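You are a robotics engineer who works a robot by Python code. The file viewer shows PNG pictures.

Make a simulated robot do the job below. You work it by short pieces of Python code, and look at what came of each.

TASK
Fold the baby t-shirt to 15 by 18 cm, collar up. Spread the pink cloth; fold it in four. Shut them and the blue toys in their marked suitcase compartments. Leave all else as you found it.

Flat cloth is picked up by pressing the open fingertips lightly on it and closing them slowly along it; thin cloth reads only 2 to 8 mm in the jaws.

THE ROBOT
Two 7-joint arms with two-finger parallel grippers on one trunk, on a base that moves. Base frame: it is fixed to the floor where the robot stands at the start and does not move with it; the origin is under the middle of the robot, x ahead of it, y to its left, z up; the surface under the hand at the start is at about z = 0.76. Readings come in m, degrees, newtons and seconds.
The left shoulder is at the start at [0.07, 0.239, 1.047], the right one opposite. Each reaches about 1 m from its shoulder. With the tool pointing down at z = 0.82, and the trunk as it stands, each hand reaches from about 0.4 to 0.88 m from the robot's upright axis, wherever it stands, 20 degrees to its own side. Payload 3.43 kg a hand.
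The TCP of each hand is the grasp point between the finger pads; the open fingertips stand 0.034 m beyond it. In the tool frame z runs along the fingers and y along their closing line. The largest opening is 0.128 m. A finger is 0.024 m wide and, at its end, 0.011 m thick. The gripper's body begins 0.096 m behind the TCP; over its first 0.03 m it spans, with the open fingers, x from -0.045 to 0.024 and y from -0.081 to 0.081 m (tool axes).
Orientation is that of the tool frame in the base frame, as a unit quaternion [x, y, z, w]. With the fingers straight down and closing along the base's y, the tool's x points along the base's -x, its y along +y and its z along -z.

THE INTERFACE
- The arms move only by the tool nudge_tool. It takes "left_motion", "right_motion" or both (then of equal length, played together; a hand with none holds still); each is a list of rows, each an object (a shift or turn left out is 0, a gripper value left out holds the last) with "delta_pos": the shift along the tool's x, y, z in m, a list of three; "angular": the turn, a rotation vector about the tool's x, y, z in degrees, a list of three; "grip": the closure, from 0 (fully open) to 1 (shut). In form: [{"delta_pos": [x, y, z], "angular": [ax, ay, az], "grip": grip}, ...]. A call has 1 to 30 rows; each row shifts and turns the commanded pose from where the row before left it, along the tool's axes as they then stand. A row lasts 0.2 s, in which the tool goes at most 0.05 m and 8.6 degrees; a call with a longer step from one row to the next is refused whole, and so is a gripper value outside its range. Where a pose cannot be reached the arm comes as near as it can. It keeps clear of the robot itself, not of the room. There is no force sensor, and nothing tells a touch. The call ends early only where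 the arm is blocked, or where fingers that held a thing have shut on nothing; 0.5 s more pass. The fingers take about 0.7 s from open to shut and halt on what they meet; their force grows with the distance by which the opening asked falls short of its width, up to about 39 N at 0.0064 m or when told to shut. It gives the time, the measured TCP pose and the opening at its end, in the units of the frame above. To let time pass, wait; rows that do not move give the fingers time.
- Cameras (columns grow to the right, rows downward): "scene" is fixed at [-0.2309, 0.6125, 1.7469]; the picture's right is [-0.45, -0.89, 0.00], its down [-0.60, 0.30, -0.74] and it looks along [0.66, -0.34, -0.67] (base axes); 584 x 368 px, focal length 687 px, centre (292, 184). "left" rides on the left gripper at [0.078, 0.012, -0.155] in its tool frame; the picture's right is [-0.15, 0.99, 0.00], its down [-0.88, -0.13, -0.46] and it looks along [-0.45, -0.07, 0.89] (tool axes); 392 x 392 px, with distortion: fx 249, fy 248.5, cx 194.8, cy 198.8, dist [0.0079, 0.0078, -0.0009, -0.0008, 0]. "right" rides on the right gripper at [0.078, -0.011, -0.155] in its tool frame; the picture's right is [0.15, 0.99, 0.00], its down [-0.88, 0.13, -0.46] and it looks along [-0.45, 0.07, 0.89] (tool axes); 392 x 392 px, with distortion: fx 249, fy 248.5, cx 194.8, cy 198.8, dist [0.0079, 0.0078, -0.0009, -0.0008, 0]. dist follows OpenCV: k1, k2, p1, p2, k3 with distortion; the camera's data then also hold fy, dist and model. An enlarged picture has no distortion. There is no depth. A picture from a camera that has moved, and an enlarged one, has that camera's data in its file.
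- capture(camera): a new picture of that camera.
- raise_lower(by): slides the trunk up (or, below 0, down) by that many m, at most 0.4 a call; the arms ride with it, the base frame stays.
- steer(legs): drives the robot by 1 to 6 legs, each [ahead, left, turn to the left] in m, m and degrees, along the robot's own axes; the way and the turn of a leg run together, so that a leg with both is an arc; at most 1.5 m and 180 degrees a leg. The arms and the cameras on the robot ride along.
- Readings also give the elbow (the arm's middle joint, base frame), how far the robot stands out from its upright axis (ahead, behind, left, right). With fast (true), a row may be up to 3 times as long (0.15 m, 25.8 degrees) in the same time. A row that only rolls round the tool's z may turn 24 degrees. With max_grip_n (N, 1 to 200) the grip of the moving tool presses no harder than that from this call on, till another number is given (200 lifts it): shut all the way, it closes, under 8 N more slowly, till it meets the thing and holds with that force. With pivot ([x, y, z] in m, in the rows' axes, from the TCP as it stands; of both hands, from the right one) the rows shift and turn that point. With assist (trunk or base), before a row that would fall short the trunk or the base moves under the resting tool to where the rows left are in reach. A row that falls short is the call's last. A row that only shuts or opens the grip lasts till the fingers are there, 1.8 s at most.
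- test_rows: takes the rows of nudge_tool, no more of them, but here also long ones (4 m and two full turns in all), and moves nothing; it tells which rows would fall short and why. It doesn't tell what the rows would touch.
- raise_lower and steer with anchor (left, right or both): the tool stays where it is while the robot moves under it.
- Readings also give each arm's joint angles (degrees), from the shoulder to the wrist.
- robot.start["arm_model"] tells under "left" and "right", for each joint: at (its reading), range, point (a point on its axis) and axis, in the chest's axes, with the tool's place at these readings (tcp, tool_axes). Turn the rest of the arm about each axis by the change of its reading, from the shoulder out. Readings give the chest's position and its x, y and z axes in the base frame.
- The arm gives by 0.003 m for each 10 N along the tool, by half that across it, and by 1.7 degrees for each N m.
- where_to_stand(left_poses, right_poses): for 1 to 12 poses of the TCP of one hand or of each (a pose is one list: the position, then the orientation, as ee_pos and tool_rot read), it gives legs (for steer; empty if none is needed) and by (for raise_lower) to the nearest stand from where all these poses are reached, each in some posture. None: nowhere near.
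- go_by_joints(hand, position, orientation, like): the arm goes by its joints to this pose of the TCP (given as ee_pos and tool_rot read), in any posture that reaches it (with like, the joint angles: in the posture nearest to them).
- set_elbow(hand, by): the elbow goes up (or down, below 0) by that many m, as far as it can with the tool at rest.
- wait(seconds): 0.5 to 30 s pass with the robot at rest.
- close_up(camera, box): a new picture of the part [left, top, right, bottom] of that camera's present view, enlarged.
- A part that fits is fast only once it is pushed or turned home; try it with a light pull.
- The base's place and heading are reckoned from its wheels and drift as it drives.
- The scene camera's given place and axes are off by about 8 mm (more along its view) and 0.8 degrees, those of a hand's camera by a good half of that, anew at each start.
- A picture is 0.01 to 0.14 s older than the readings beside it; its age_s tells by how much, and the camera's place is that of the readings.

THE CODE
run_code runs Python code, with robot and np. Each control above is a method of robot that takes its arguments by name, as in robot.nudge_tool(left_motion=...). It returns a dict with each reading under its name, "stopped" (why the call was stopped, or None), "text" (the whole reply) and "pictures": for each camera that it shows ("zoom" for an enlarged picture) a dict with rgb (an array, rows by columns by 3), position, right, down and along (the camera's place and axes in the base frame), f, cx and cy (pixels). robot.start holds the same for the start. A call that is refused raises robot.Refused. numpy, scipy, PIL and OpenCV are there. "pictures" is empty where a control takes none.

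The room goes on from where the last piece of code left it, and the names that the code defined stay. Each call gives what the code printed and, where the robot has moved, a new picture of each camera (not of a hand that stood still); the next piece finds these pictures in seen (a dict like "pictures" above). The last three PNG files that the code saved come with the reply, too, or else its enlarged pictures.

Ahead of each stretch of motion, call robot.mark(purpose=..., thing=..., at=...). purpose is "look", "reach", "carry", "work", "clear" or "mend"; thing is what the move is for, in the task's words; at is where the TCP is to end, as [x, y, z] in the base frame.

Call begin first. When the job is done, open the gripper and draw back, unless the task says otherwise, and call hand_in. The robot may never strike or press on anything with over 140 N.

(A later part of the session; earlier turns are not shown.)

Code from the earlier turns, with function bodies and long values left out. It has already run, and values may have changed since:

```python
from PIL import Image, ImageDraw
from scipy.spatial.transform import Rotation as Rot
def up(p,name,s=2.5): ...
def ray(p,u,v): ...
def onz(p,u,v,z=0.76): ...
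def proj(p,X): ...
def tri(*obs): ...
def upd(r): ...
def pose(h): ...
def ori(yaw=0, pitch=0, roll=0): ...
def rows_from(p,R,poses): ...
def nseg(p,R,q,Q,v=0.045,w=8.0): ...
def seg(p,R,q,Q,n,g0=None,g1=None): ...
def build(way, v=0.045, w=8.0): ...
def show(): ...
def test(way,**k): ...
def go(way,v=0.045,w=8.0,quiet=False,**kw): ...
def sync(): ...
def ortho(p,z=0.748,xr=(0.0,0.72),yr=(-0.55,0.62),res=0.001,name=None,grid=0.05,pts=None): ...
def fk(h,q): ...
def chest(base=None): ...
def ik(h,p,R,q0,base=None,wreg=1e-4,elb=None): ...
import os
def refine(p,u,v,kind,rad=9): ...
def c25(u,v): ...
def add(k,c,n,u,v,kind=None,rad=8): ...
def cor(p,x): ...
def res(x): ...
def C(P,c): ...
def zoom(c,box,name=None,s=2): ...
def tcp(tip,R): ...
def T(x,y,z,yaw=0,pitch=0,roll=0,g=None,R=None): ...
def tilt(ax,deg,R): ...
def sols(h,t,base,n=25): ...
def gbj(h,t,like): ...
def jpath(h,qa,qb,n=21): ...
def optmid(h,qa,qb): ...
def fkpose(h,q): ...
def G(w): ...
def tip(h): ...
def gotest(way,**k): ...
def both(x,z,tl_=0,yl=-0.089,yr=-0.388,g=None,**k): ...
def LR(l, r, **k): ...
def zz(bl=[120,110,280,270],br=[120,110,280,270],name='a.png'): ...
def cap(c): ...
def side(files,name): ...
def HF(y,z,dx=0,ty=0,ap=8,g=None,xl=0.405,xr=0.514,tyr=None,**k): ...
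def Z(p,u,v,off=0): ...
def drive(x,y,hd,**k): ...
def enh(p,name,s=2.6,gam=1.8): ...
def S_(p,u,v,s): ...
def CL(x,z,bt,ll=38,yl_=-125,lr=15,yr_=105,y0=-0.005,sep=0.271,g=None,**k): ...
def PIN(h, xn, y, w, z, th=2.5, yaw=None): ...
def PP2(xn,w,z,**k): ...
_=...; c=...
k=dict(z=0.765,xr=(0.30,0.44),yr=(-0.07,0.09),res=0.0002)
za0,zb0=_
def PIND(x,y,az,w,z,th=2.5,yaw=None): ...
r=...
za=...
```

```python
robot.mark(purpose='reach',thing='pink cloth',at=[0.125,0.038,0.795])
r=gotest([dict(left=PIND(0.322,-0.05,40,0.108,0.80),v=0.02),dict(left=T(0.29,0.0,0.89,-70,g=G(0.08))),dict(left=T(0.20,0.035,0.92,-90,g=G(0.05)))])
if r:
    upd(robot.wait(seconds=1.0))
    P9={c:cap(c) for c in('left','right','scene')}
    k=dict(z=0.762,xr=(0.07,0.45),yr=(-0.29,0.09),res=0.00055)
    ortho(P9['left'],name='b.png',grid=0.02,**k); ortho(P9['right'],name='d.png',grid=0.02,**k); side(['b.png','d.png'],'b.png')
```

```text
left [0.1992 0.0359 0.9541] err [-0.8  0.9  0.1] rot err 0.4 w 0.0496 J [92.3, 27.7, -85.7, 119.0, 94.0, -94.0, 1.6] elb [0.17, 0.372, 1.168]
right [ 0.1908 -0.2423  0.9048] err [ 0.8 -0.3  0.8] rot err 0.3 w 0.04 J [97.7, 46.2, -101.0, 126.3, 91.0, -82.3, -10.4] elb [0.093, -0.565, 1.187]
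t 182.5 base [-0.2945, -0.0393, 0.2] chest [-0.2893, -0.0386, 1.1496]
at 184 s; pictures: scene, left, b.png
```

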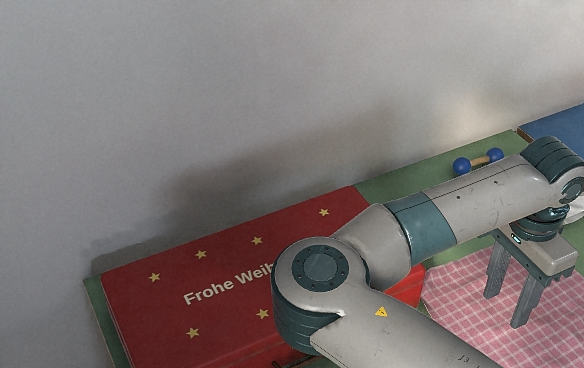

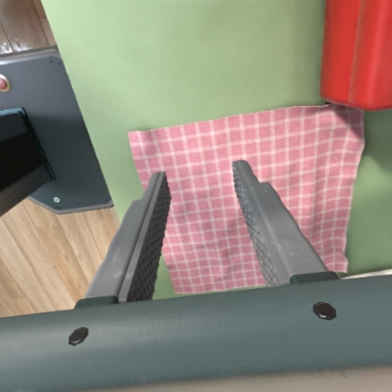

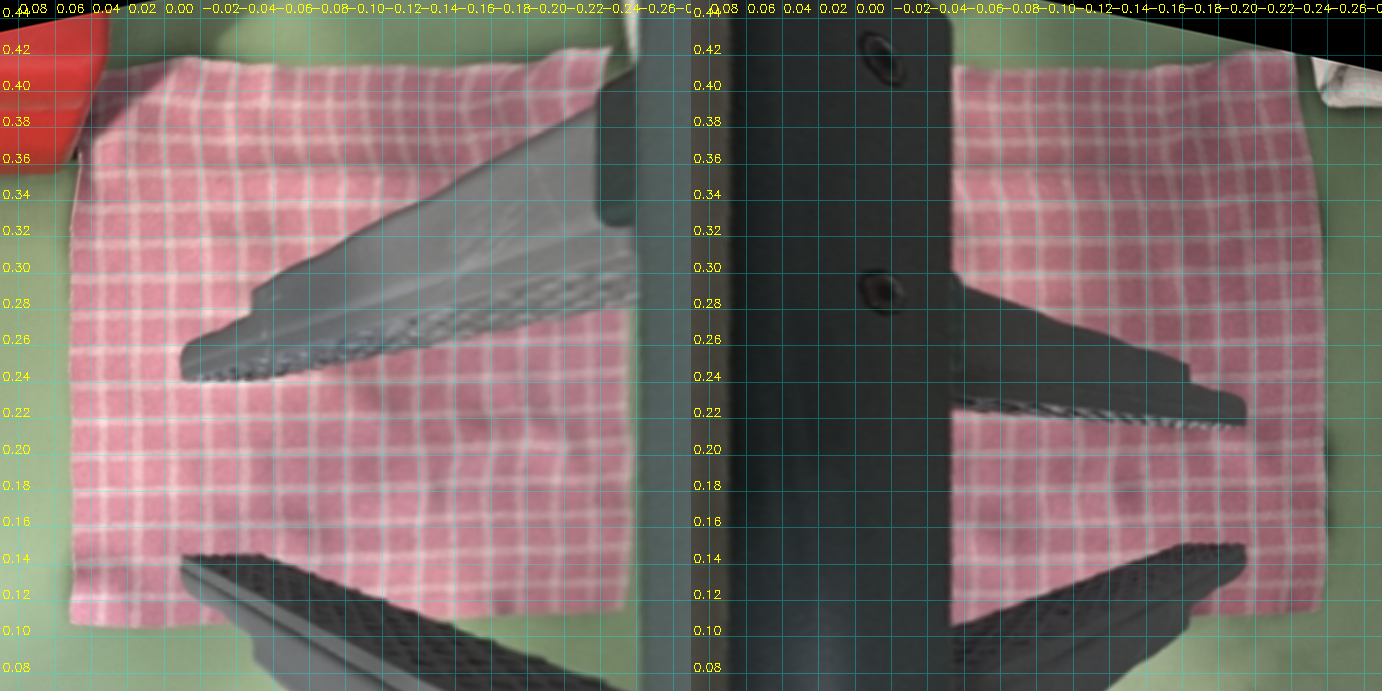

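```python
def F1(x,z,bt=0,g=None,yl=0.037,yr=-0.242,dx=0.008,**k):
    return dict(left=T(x,yl,z,R=tilt('y',bt,ori(-90)),g=g),right=T(x+dx,yr,z,R=tilt('y',bt,ori(90)),g=g),**k)
robot.mark(purpose='reach',thing='pink cloth',at=[0.124,0.037,0.795])
r=gotest([F1(0.125,0.795,g=G(0.025)),F1(0.125,0.767,v=0.015),F1(0.125,0.7592,v=0.004)])
if r:
    print(tip('left'),tip('right')); _=zz([140,120,260,240],[140,120,260,240],'b.png')
    robot.mark(purpose='work',thing='pink cloth',at=[0.135,0.037,0.795])
    r=go([F1(0.1355,0.7592,g=G(0.004),n=6),dict(left=(None,None,1),right=(None,None,1))])
    _=zz([140,120,260,240],[140,120,260,240])
```

```text
left [0.1241 0.0378 0.7953] err [-0.9  0.8  2.1] rot err 0.4 w 0.0244 J [78.1, 27.5, -97.5, 128.7, 73.5, -87.0, 12.5] elb [0.161, 0.371, 1.062]
right [ 0.1336 -0.2417  0.7952] err [0.6 0.3 2. ] rot err 0.2 w 0.0252 J [86.4, 46.5, -107.8, 133.2, 73.5, -77.0, -0.9] elb [0.092, -0.567, 1.118]
t 185.5 base [-0.2944, -0.0393, 0.2] chest [-0.2902, -0.0386, 1.1472]
[0.1241 0.038  0.7613] [ 0.1336 -0.2417  0.7612]
left [0.1346 0.0377 0.7953] err [-0.9  0.7  2.1] rot err 0.2 w 0.0 J [78.3, 27.9, -97.2, 127.1, 73.9, -86.5, 10.3] elb [0.161, 0.373, 1.064]
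right [ 0.1441 -0.2412  0.7952] err [0.6 0.8 2. ] rot err 0.2 w 0.0015 J [86.6, 46.2, -107.5, 131.4, 74.3, -76.7, -2.5] elb [0.094, -0.565, 1.118]
t 187.6 base [-0.2944, -0.0393, 0.2] chest [-0.2904, -0.0386, 1.1471]
at 188 s; pictures: scene, right, left, b.png, a.png
```

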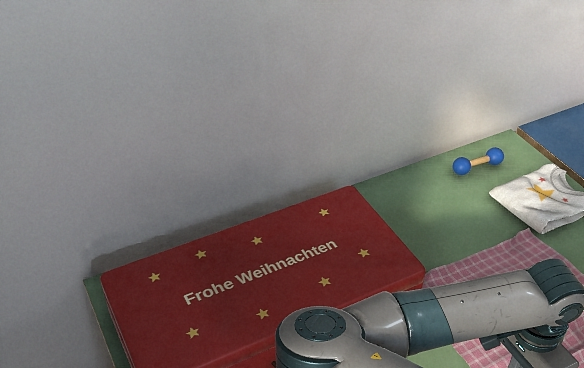

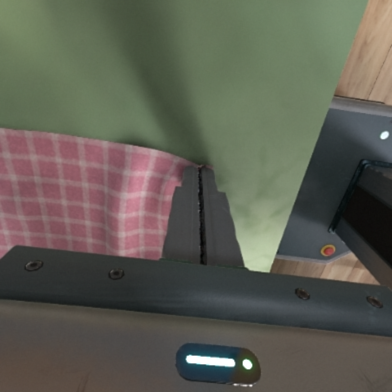

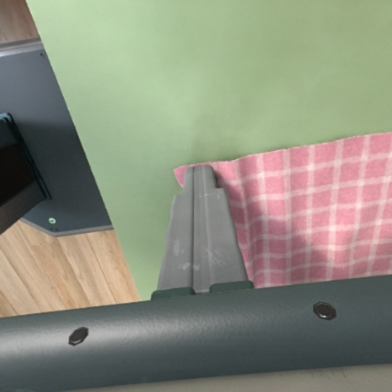

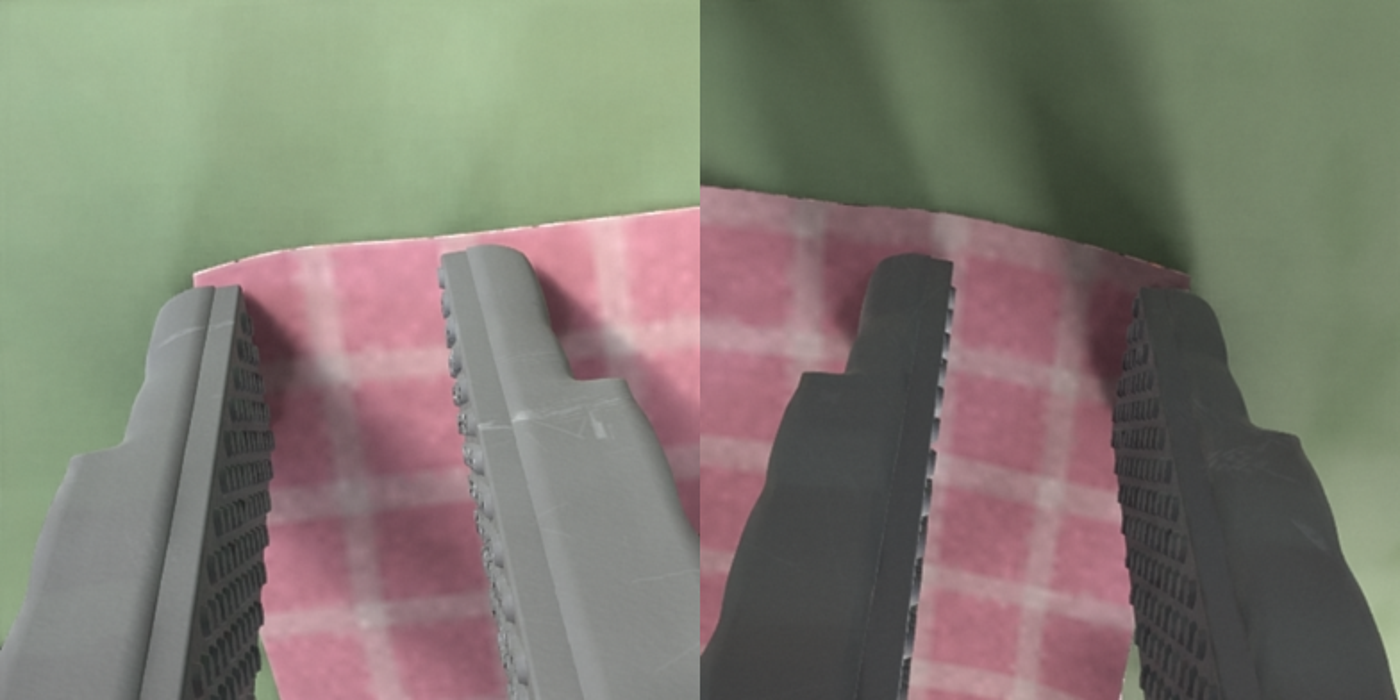

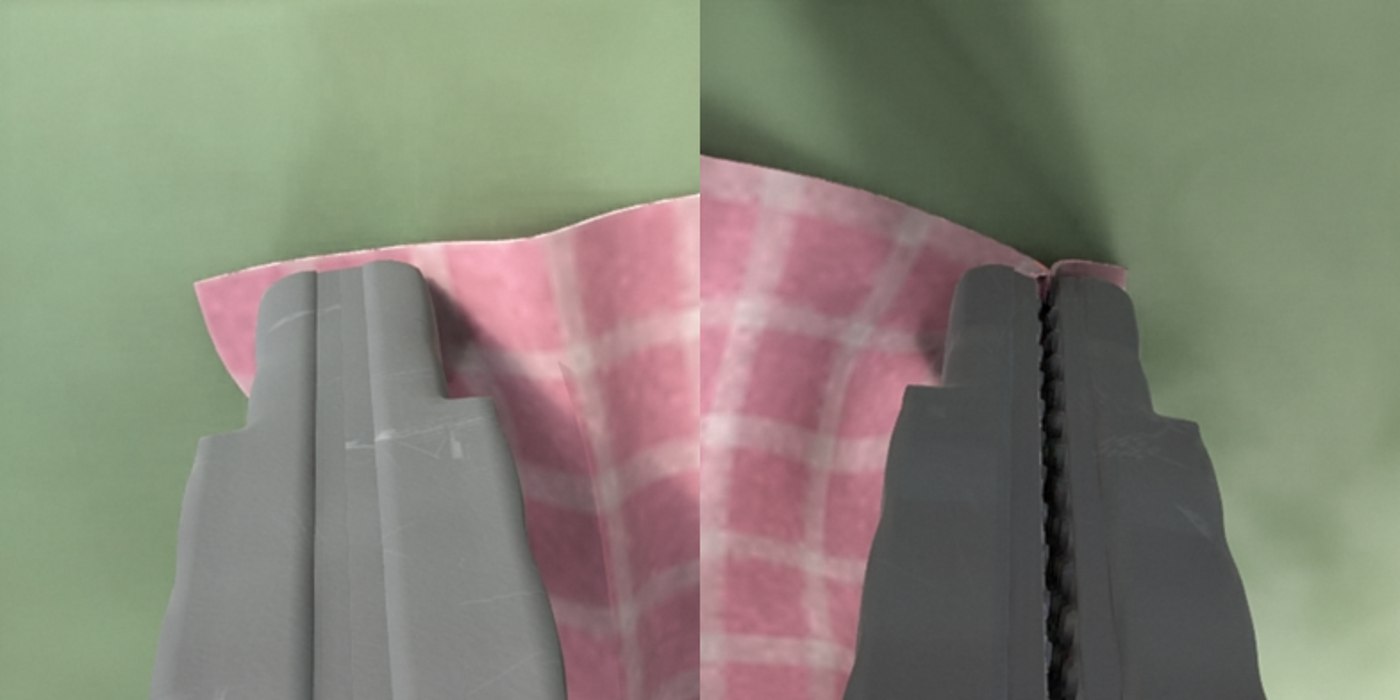

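```python
robot.mark(purpose='mend',thing='pink cloth',at=[0.152,0.037,0.795])
r=gotest([dict(left=T(0.136,0.037,0.772,-90),v=0.007),dict(left=T(0.142,0.037,0.773,-90,g=G(0.037)),n=3),dict(left=T(0.142,0.037,0.7590,-90),v=0.005)])
if r:
    _=zoom('left',[130,110,270,250],'b.png',1.8)
```

```text
left [0.1413 0.0383 0.7953] err [-0.7  1.3  2.3] rot err 0.2 w 0.0374 J [78.4, 28.0, -96.9, 126.0, 74.3, -86.4, 9.1] elb [0.16, 0.374, 1.064]
right [ 0.1442 -0.2413  0.7952] err [0.7 0.7 2. ] rot err 0.2 w 0.0015 J [86.6, 46.2, -107.5, 131.5, 74.3, -76.7, -2.5] elb [0.094, -0.565, 1.119]
t 189.6 base [-0.2945, -0.0393, 0.2] chest [-0.2902, -0.0385, 1.1472]
at 190 s; pictures: scene, left, b.png
```

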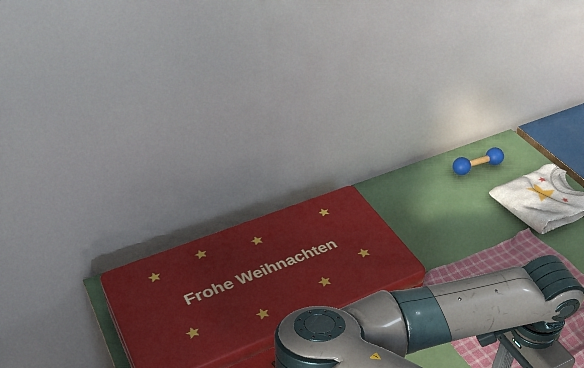

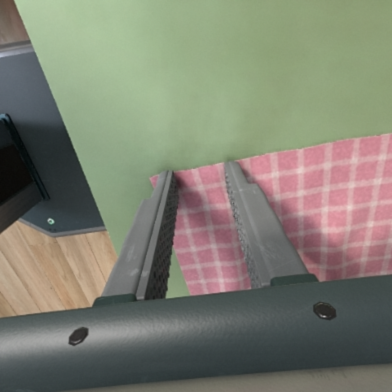

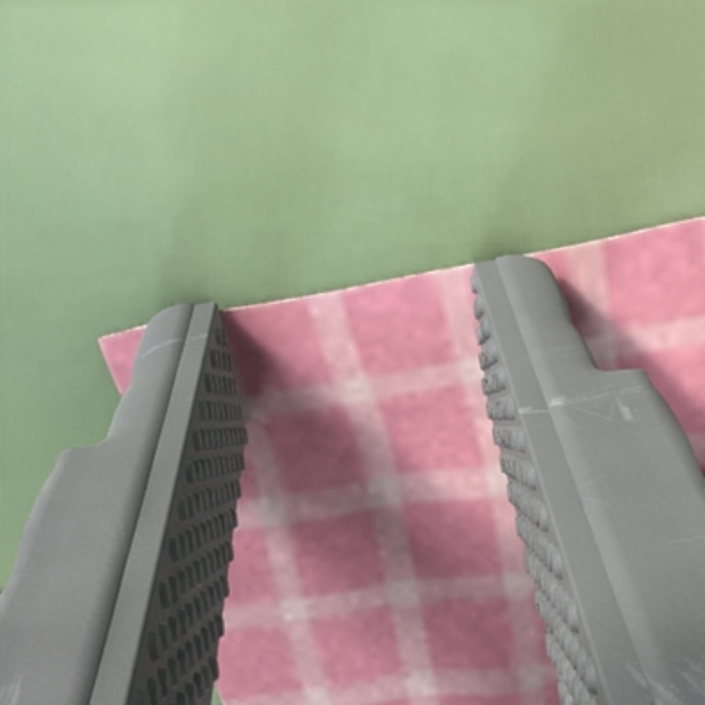

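```python
r=go([dict(left=T(0.150,0.037,0.7590,-90,g=G(0.004)),n=9),dict(left=(None,None,1))])
_=zoom('left',[130,110,270,250],'b.png',1.8)
```

```text
left [0.1491 0.0379 0.7952] err [-0.9  0.9  2.2] rot err 0.2 w 0.0019 J [78.5, 28.1, -96.7, 124.9, 74.3, -86.0, 7.8] elb [0.16, 0.375, 1.065]
right [ 0.1442 -0.2414  0.7952] err [0.7 0.6 2. ] rot err 0.2 w 0.0015 J [86.6, 46.2, -107.5, 131.4, 74.3, -76.7, -2.5] elb [0.094, -0.565, 1.118]
t 193.6 base [-0.2945, -0.0393, 0.2] chest [-0.2905, -0.0385, 1.1471]
at 194 s; pictures: scene, left, b.png
```

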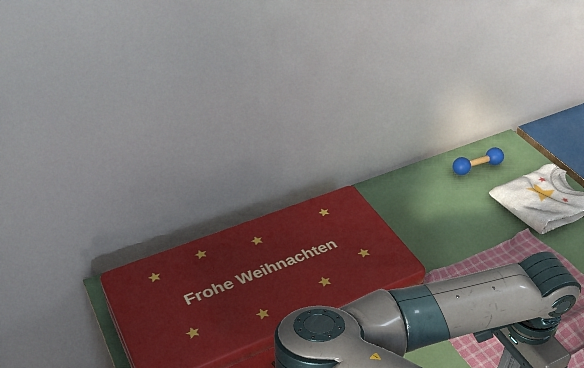

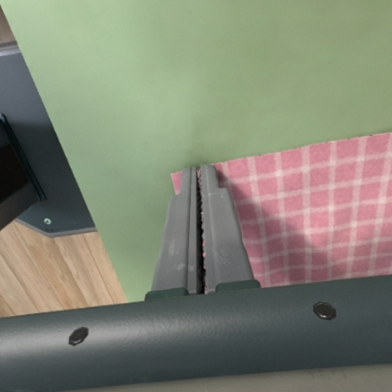

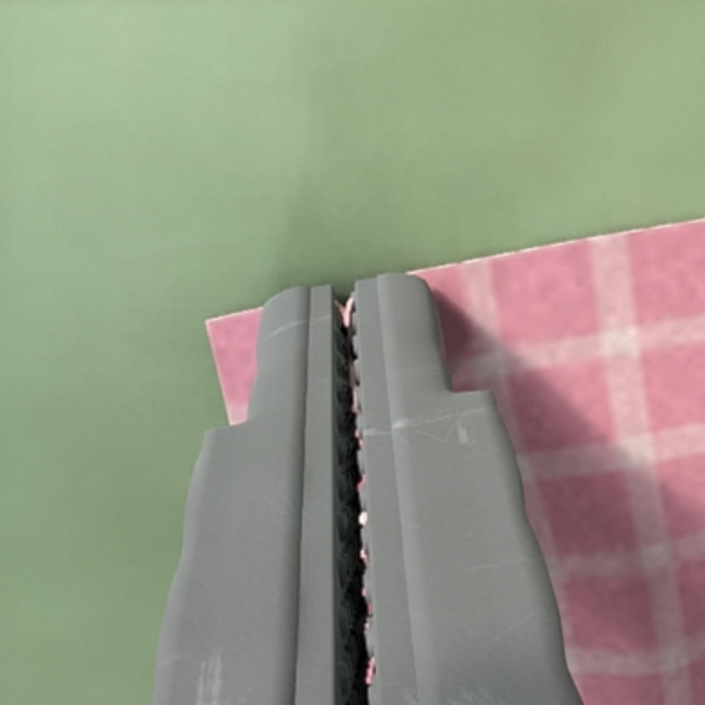

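```python
def F2(l,r,bt=0,g=None,yl=0.037,yr=-0.242,**k):
    return dict(left=T(l[0],yl,l[1],R=tilt('y',bt,ori(-90)),g=g),right=T(r[0],yr,r[1],R=tilt('y',bt,ori(90)),g=g),**k)
robot.mark(purpose='work',thing='pink cloth',at=[0.362,0.034,0.804])
r=gotest([F2((0.154,0.785),(0.148,0.785),0,v=0.012),F2((0.188,0.83),(0.188,0.84),4,v=0.02),F2((0.25,0.862),(0.265,0.882),9,v=0.02),
          F2((0.305,0.822),(0.335,0.833),13,yl=0.036,yr=-0.241,v=0.02),F2((0.343,0.784),(0.377,0.787),15,yl=0.034,yr=-0.240,v=0.015),F2((0.352,0.772),(0.388,0.772),15,yl=0.034,yr=-0.240,v=0.008)])
if r:
    _=zz([0,60,290,350],[130,60,392,322]); c=zoom('scene',[410,215,584,368],'c.png',2)
```

```text
left [0.3601 0.0356 0.8054] err [-0.6998  1.6     0.5585] rot err 0.4 w 0.0019 J [80.6, 15.6, -90.9, 69.1, 94.1, -92.4, -36.6] elb [0.191, 0.285, 1.079]
right [ 0.3975 -0.24    0.8062] err [0.7002 0.     1.3585] rot err 0.3 w 0.0015 J [86.2, 24.2, -101.6, 63.6, 102.1, -87.9, -51.7] elb [0.179, -0.424, 1.115]
t 199.0 base [-0.2944, -0.0393, 0.2] chest [-0.288, -0.0384, 1.148]
at 199 s; pictures: scene, right, left, a.png, c.png
```

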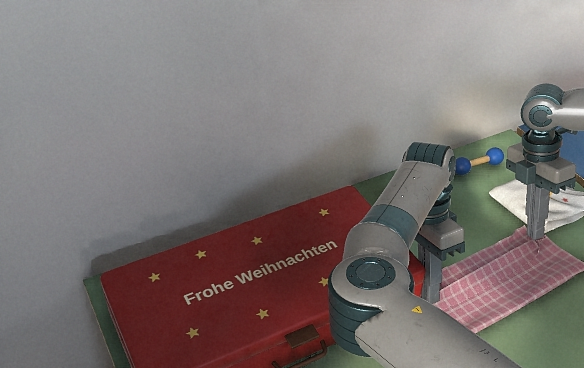

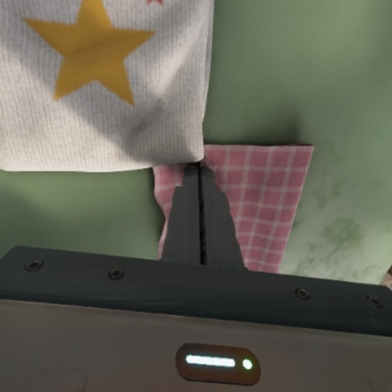

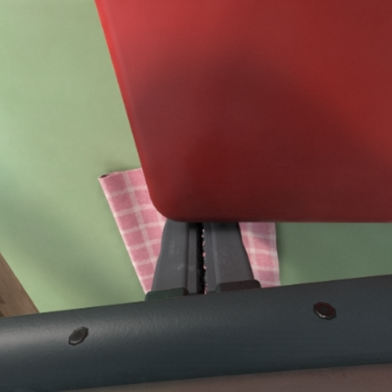

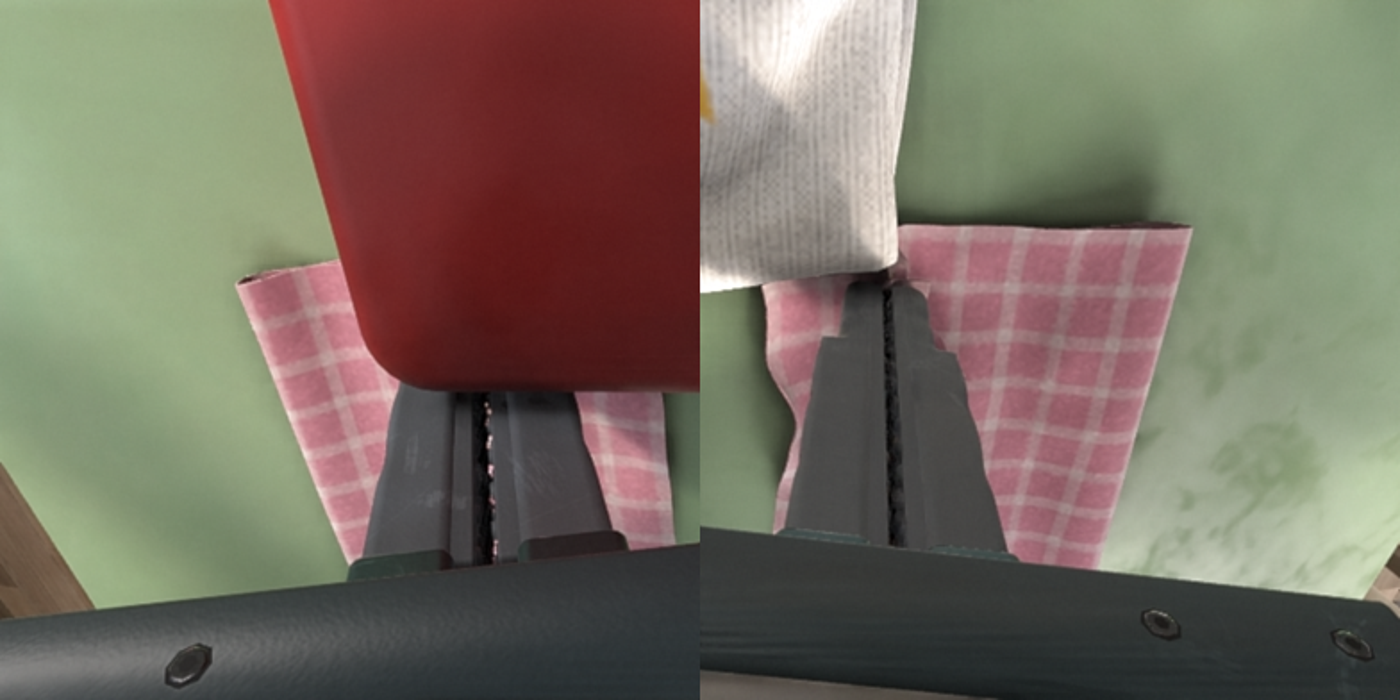

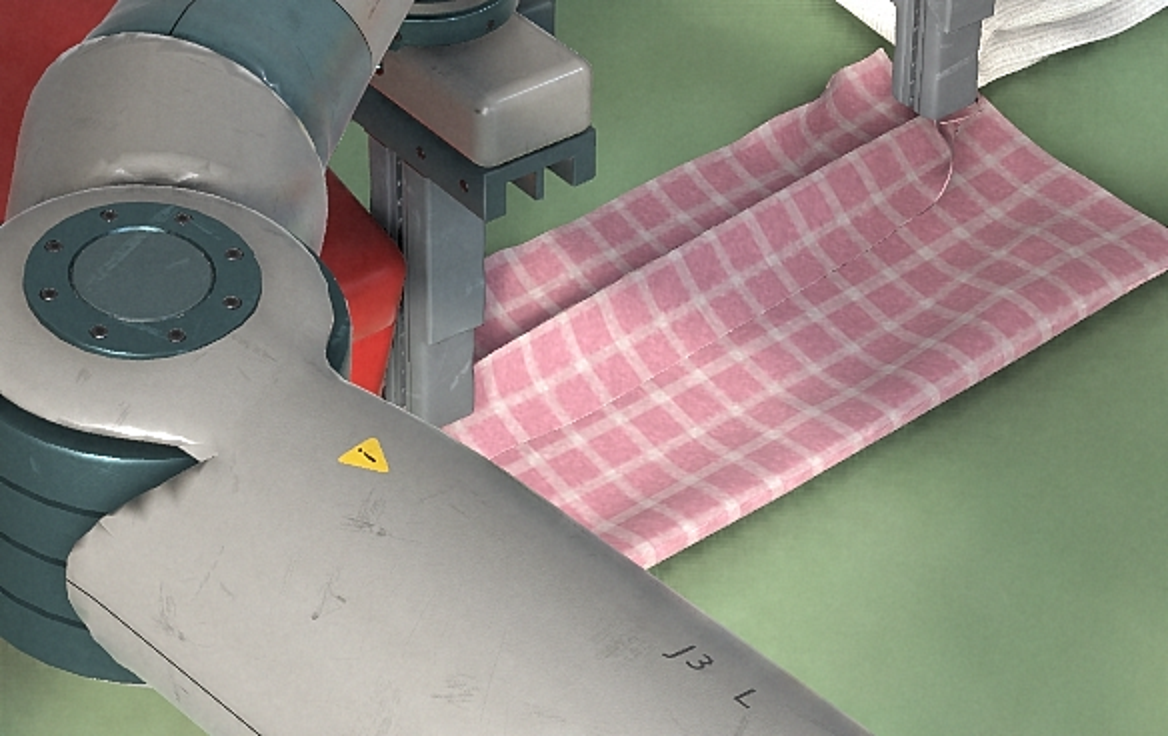

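```python
robot.mark(purpose='clear',thing='pink cloth',at=[0.30,0.015,0.87])
r=gotest([F2((0.359,0.773),(0.391,0.773),12,yl=0.034,yr=-0.238,g=G(0.018),n=3),F2((0.366,0.80),(0.396,0.80),8,yl=0.032,yr=-0.233,v=0.01),
          F2((0.345,0.84),(0.37,0.84),3,yl=0.025,yr=-0.225,v=0.025),F2((0.30,0.845),(0.305,0.845),-2.5,yl=0.015,yr=-0.215,g=G(0.012),v=0.025)])
if r:
    za,zb=zz([130,30,392,292],[0,50,260,310]); c=zoom('scene',[410,215,584,368],'c.png',2)
    k=dict(z=0.765,xr=(0.24,0.44),yr=(-0.28,0.08),res=0.0004)
    ortho(za,name='b.png',grid=0.02,**k); ortho(zb,name='d.png',grid=0.02,**k)
    Image.fromarray(np.vstack([np.array(Image.open(f)) for f in('b.png','d.png')])).save('b.png'); os.remove('d.png')
```

```text
left [0.2981 0.0159 0.8787] err [-0.4169  0.9    -0.2676] rot err 0.2 w 0.0118 J [87.8, 23.0, -91.6, 101.2, 84.8, -87.4, -11.7] elb [0.182, 0.339, 1.131]
right [ 0.3041 -0.2147  0.8799] err [0.5831 0.3    0.9324] rot err 0.4 w 0.0126 J [95.7, 37.2, -102.7, 106.2, 89.1, -78.8, -20.8] elb [0.136, -0.511, 1.177]
t 202.0 base [-0.2945, -0.0393, 0.2] chest [-0.289, -0.0386, 1.1474]
at 202 s; pictures: scene, right, left, a.png, c.png, b.png
```

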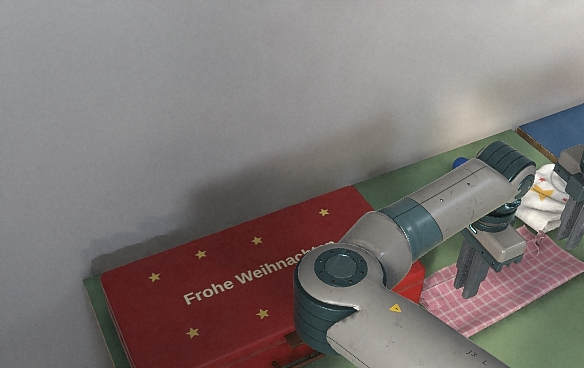

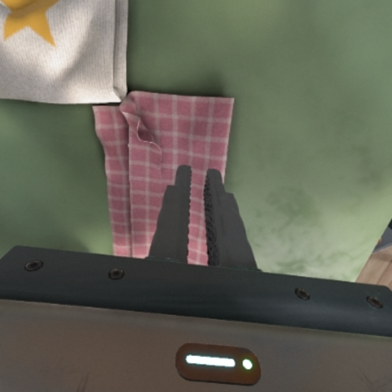

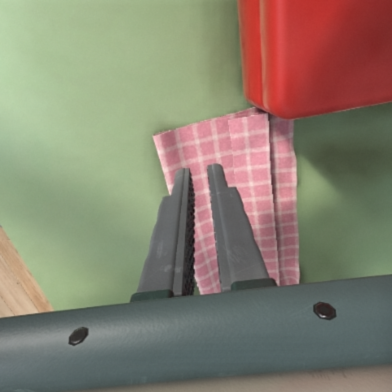

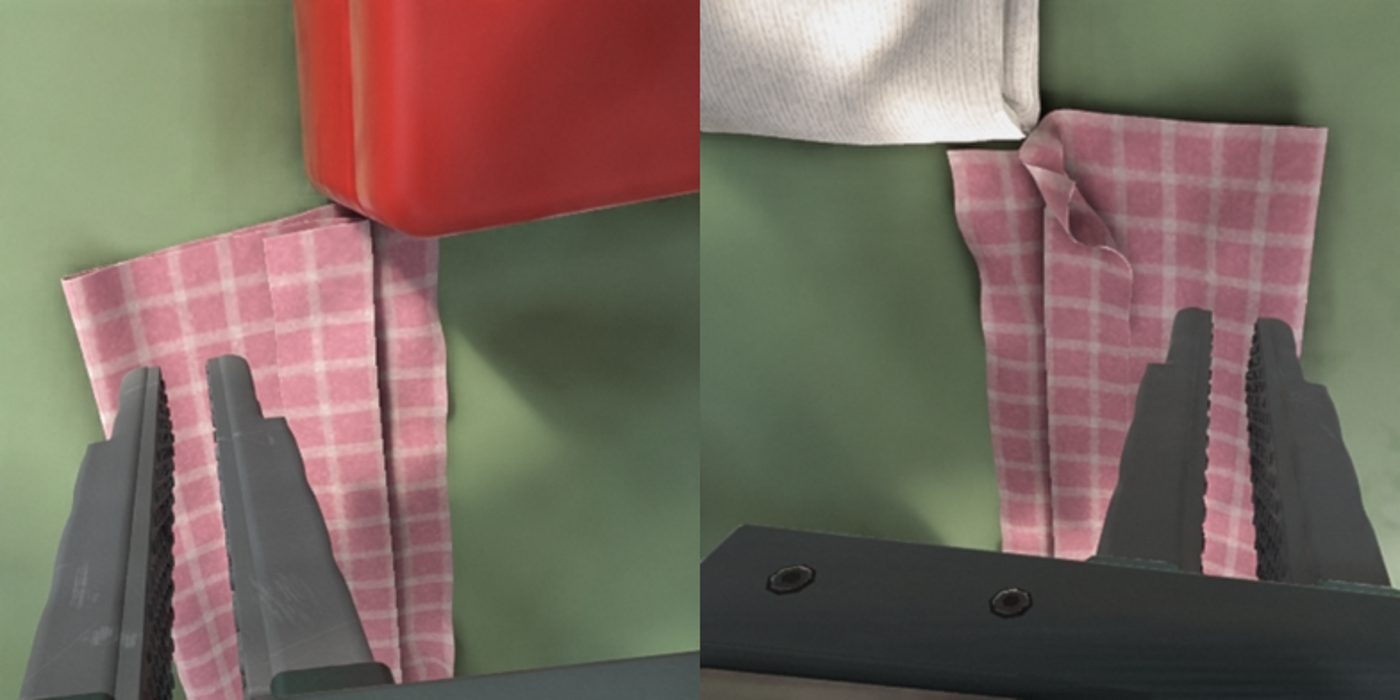

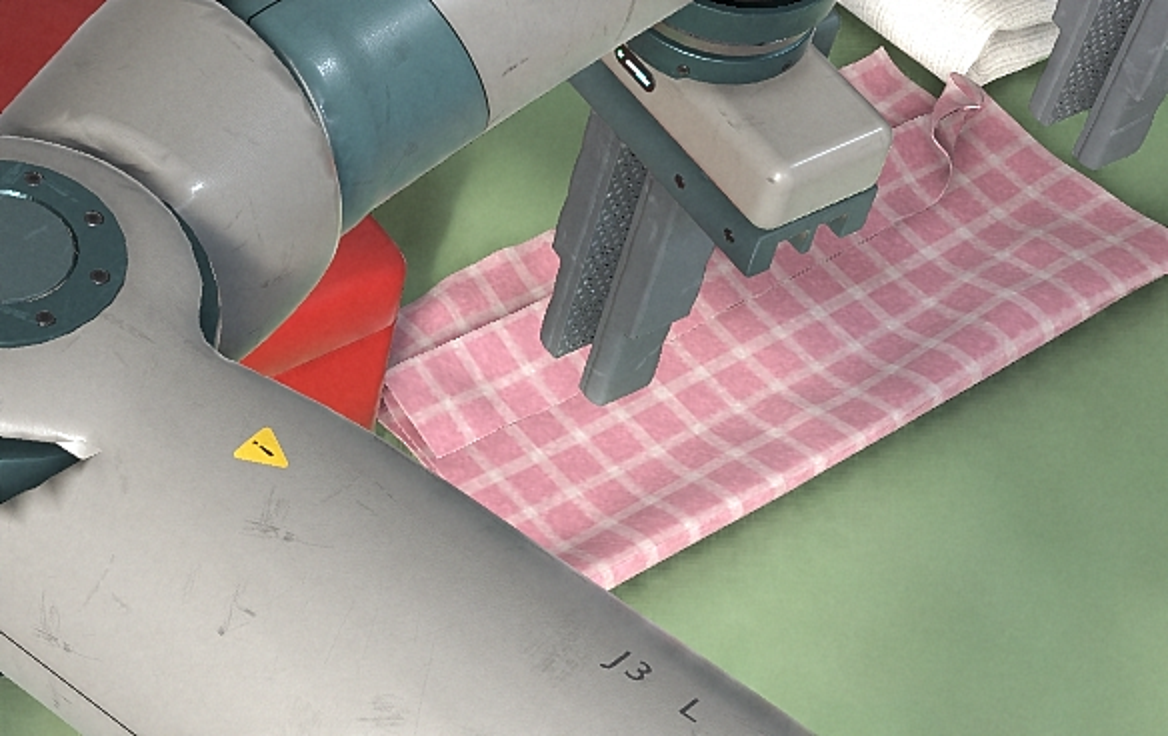

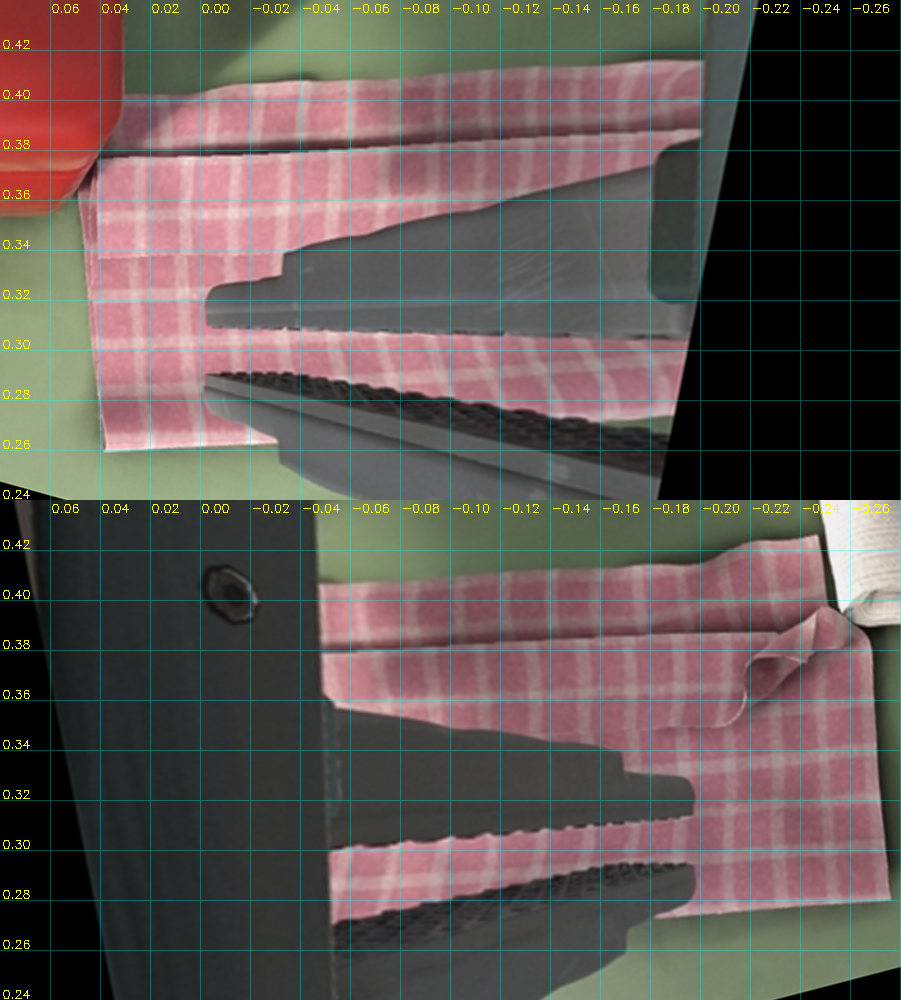

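```python
def PP3(dl,dr,w,z,thl=1.0,thr=2.0,**k): return dict(left=PIN('left',0.304+dl,0.008,w,z,thl),right=PIN('right',0.317+dr,-0.222,w,z,thr),**k)
robot.mark(purpose='work',thing='pink cloth',at=[0.275,0.008,0.796])
r=gotest([PP3(0,0,0.012,0.785,v=0.025),PP3(0,0,0.012,0.768,v=0.01),PP3(0,0,0.012,0.7608,v=0.004),PP3(-0.018,-0.025,0.012,0.7608,v=0.005)])
def two(k=None,name='b.png',bl=[100,30,360,290],br=[40,50,300,310]):
    za=zoom('left',bl); zb=zoom('right',br)
    ortho(za,name='b1.png',grid=0.02,**k); ortho(zb,name='d.png',grid=0.02,**k)
    Image.fromarray(np.vstack([np.array(Image.open(f)) for f in('b1.png','d.png')])).save(name); os.remove('d.png'); os.remove('b1.png'); return za,zb
if r:
    print(tip('left'),tip('right'))
    k=dict(z=0.765,xr=(0.21,0.44),yr=(-0.29,0.08),res=0.0004); _=two(k,bl=[100,60,392,352],br=[20,60,310,350])
```

```text
left [0.2909 0.0097 0.7959] err [-0.5057  1.7     1.0005] rot err 0.2 w 0.0118 J [80.6, 21.6, -94.5, 98.6, 78.7, -83.4, -11.8] elb [0.18, 0.329, 1.078]
right [ 0.2972 -0.222   0.7962] err [0.3902 0.     1.2113] rot err 0.4 w 0.0126 J [88.5, 36.9, -105.7, 104.8, 81.9, -73.8, -20.2] elb [0.137, -0.5099, 1.13]
t 205.3 base [-0.2944, -0.0393, 0.2] chest [-0.289, -0.0387, 1.1476]
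[0.2916 0.0098 0.7619] [ 0.2984 -0.2222  0.7622]
at 205 s; pictures: scene, right, left, b.png
```

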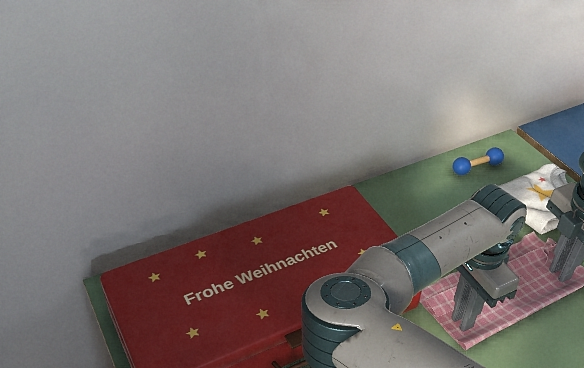

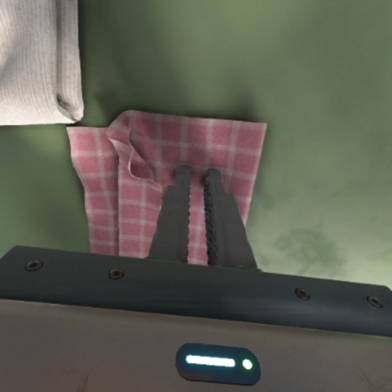

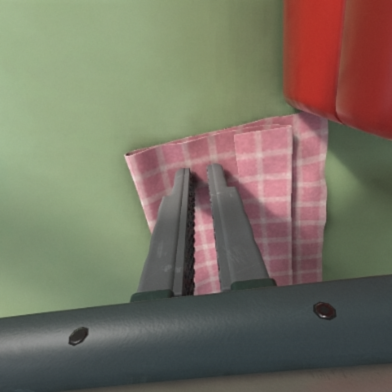

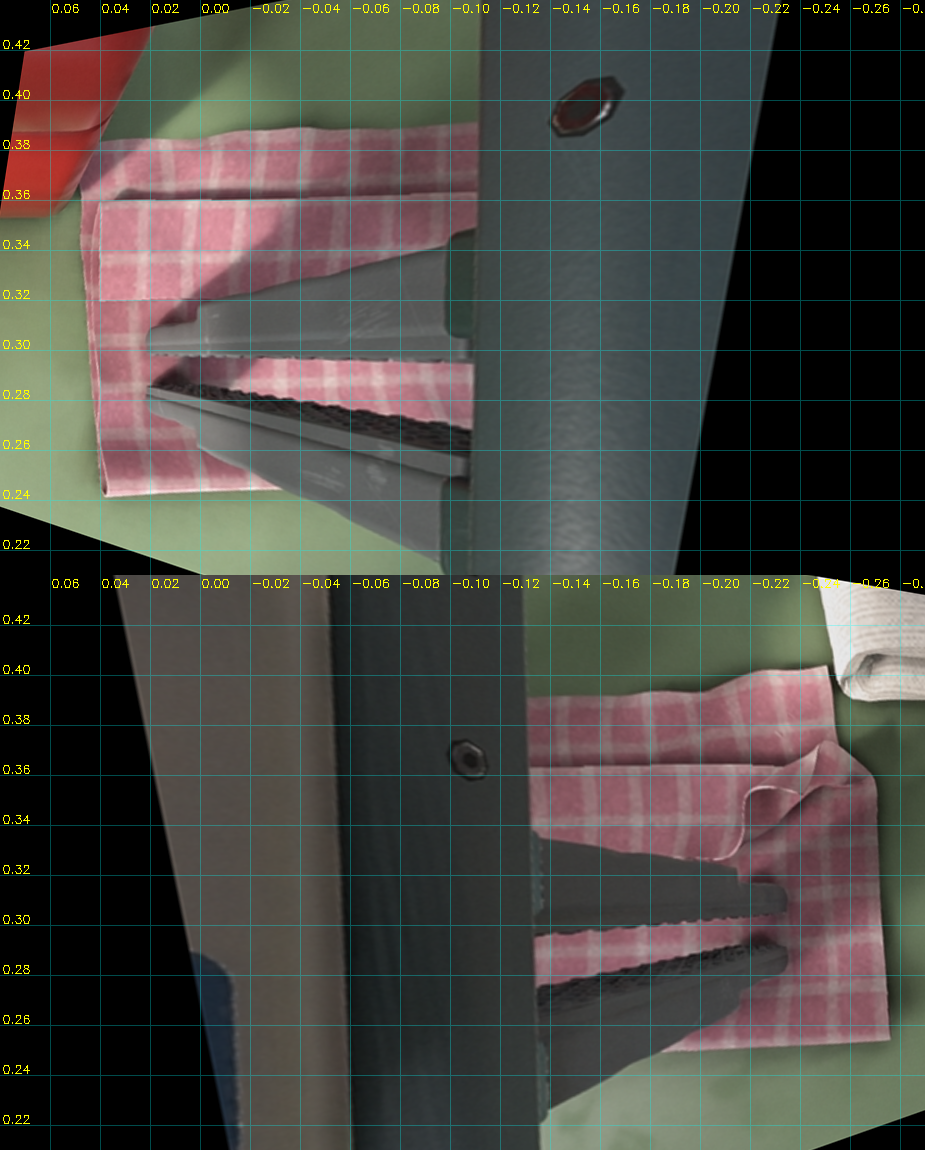

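```python
r=gotest([PP3(-0.036,-0.053,0.045,0.7606,n=6),PP3(-0.036,-0.053,0.124,0.7606,n=11),dict(n=1)])
if r:
    _=two(k,bl=[60,40,392,372],br=[20,50,340,370]); c=zoom('scene',[410,215,584,368],'c.png',2)
```

```text
left [0.3283 0.0094 0.7962] err [-1.0972  1.4     0.5231] rot err 0.5 w 0.1236 J [81.0, 19.5, -95.0, 90.0, 80.7, -82.0, -18.4] elb [0.185, 0.314, 1.087]
right [ 0.3252 -0.2216  0.7975] err [0.4244 0.4    0.7569] rot err 0.4 w 0.1243 J [87.5, 35.1, -104.7, 98.5, 83.6, -73.7, -25.0] elb [0.144, -0.498, 1.1299]
t 209.0 base [-0.2944, -0.0393, 0.2] chest [-0.2889, -0.0386, 1.1537]
at 209 s; pictures: scene, right, left, b.png, c.png
```

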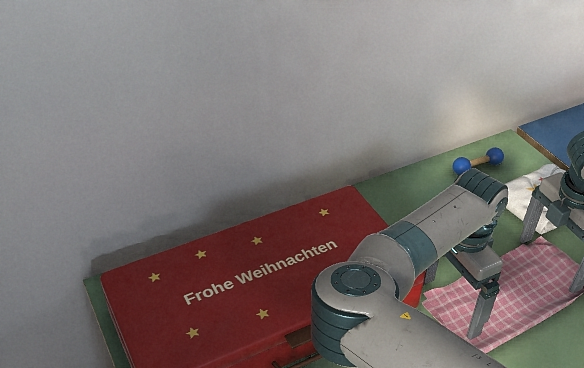

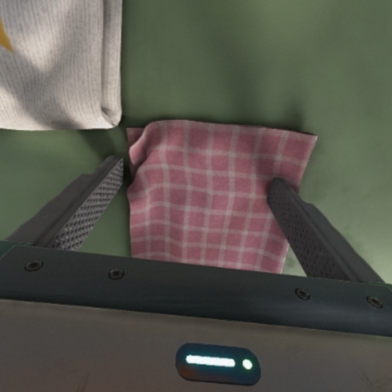

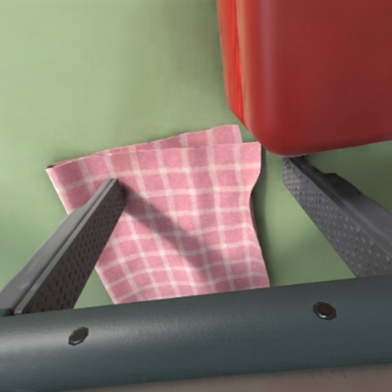

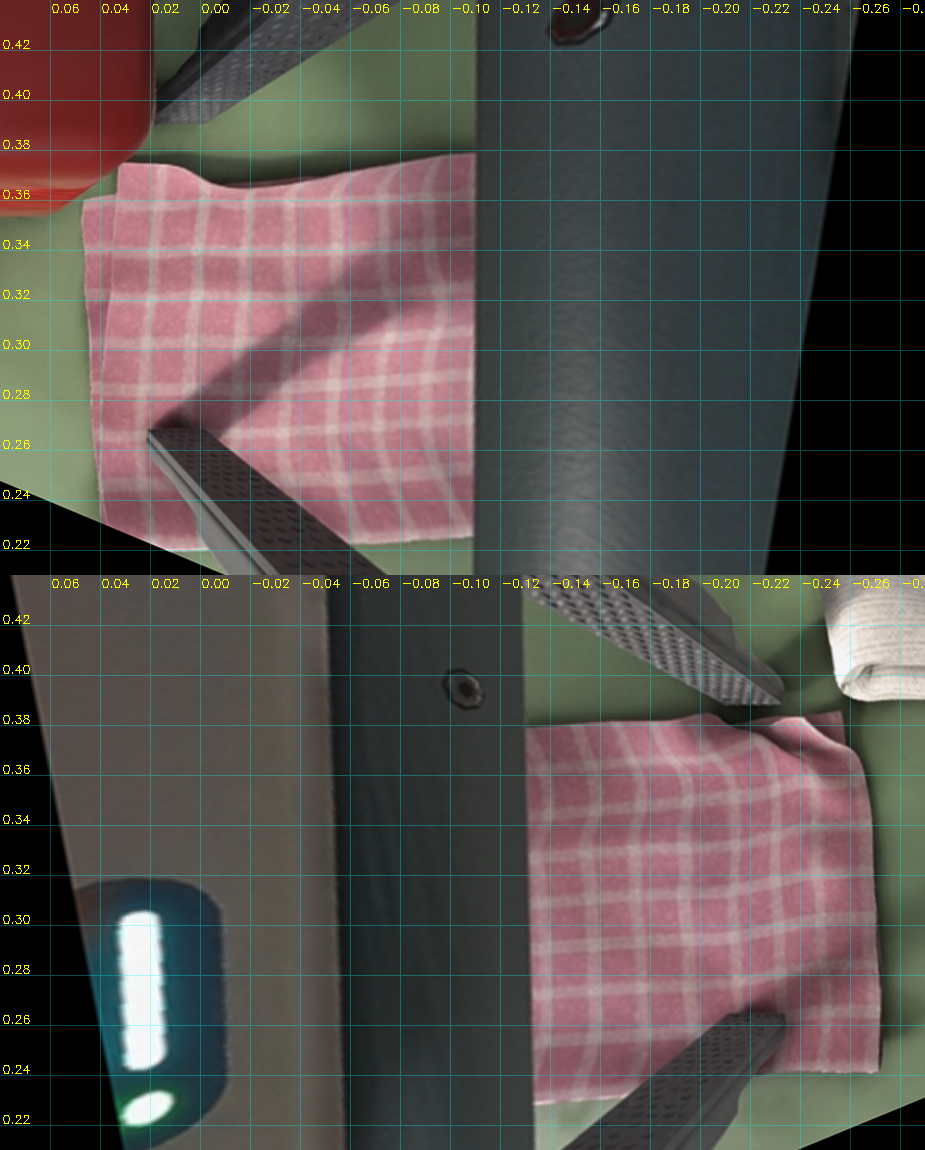

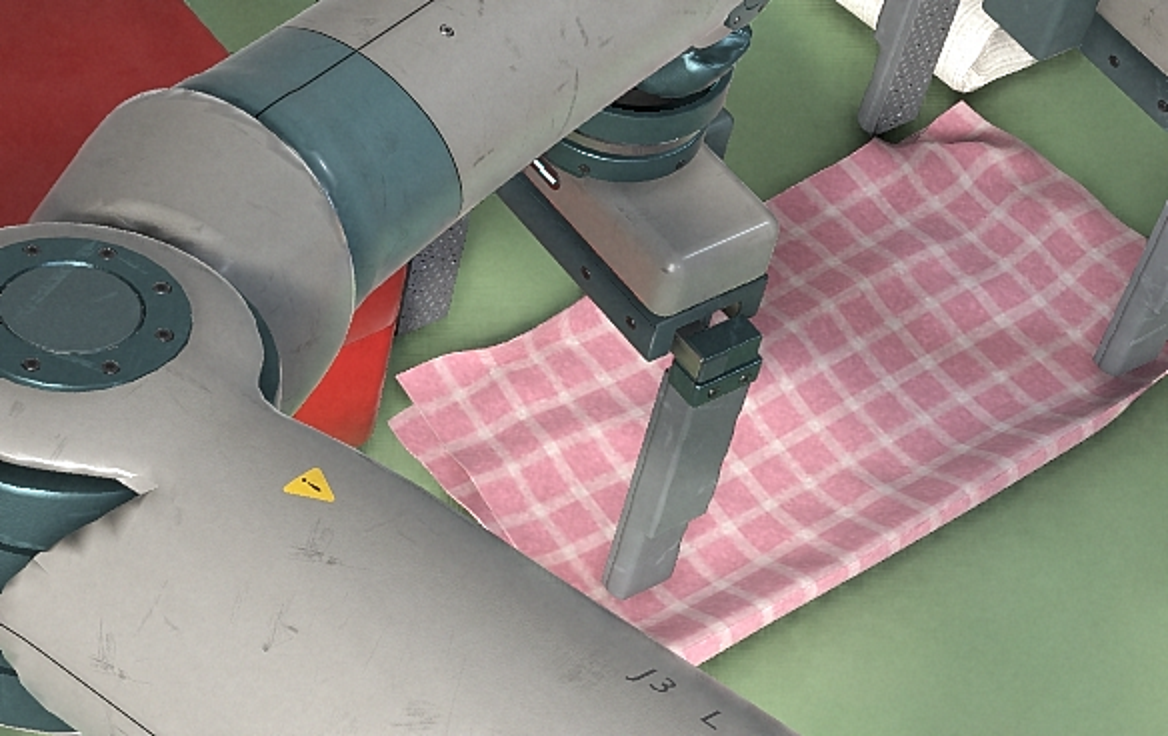

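```python
robot.mark(purpose='reach',thing='suitcase',at=[0.33,0.33,0.86])
r=gotest([PP3(-0.036,-0.053,0.124,0.80,v=0.016),
          dict(left=T(0.27,0.03,0.90,-75,g=G(0.10)),right=T(0.32,-0.21,0.90,100,g=G(0.09))),
          dict(left=T(0.27,0.20,0.92,-35,15,g=G(0.09)),right=T(0.31,-0.16,0.93,110,g=G(0.08))),
          dict(left=T(0.28,0.325,0.89,0,35,g=G(0.085)))])
if r:
    P10={c:cap(c) for c in('left','right','scene')}
    za=zoom('left',[110,110,290,290],'a.png',2.2)
    k=dict(z=0.765,xr=(0.19,0.42),yr=(-0.30,0.08),res=0.0004); ortho(P10['right'],name='b.png',grid=0.02,**k)
```

```text
left [0.2602 0.327  0.9182] err [-0.2984  2.      0.3488] rot err 0.1 w 0.0866 J [79.8, 73.4, -84.2, 134.2, 53.4, -73.0, 65.7] elb [-0.073, 0.603, 1.121]
right [ 0.3108 -0.1587  0.9645] err [0.8 1.3 0.5] rot err 0.3 w 0.0803 J [100.8, 29.8, -96.6, 99.9, 98.9, -87.4, -40.6] elb [0.157, -0.462, 1.214]
t 213.9 base [-0.2945, -0.0393, 0.2] chest [-0.2898, -0.0369, 1.1444]
at 214 s; pictures: scene, right, left, a.png, b.png
```

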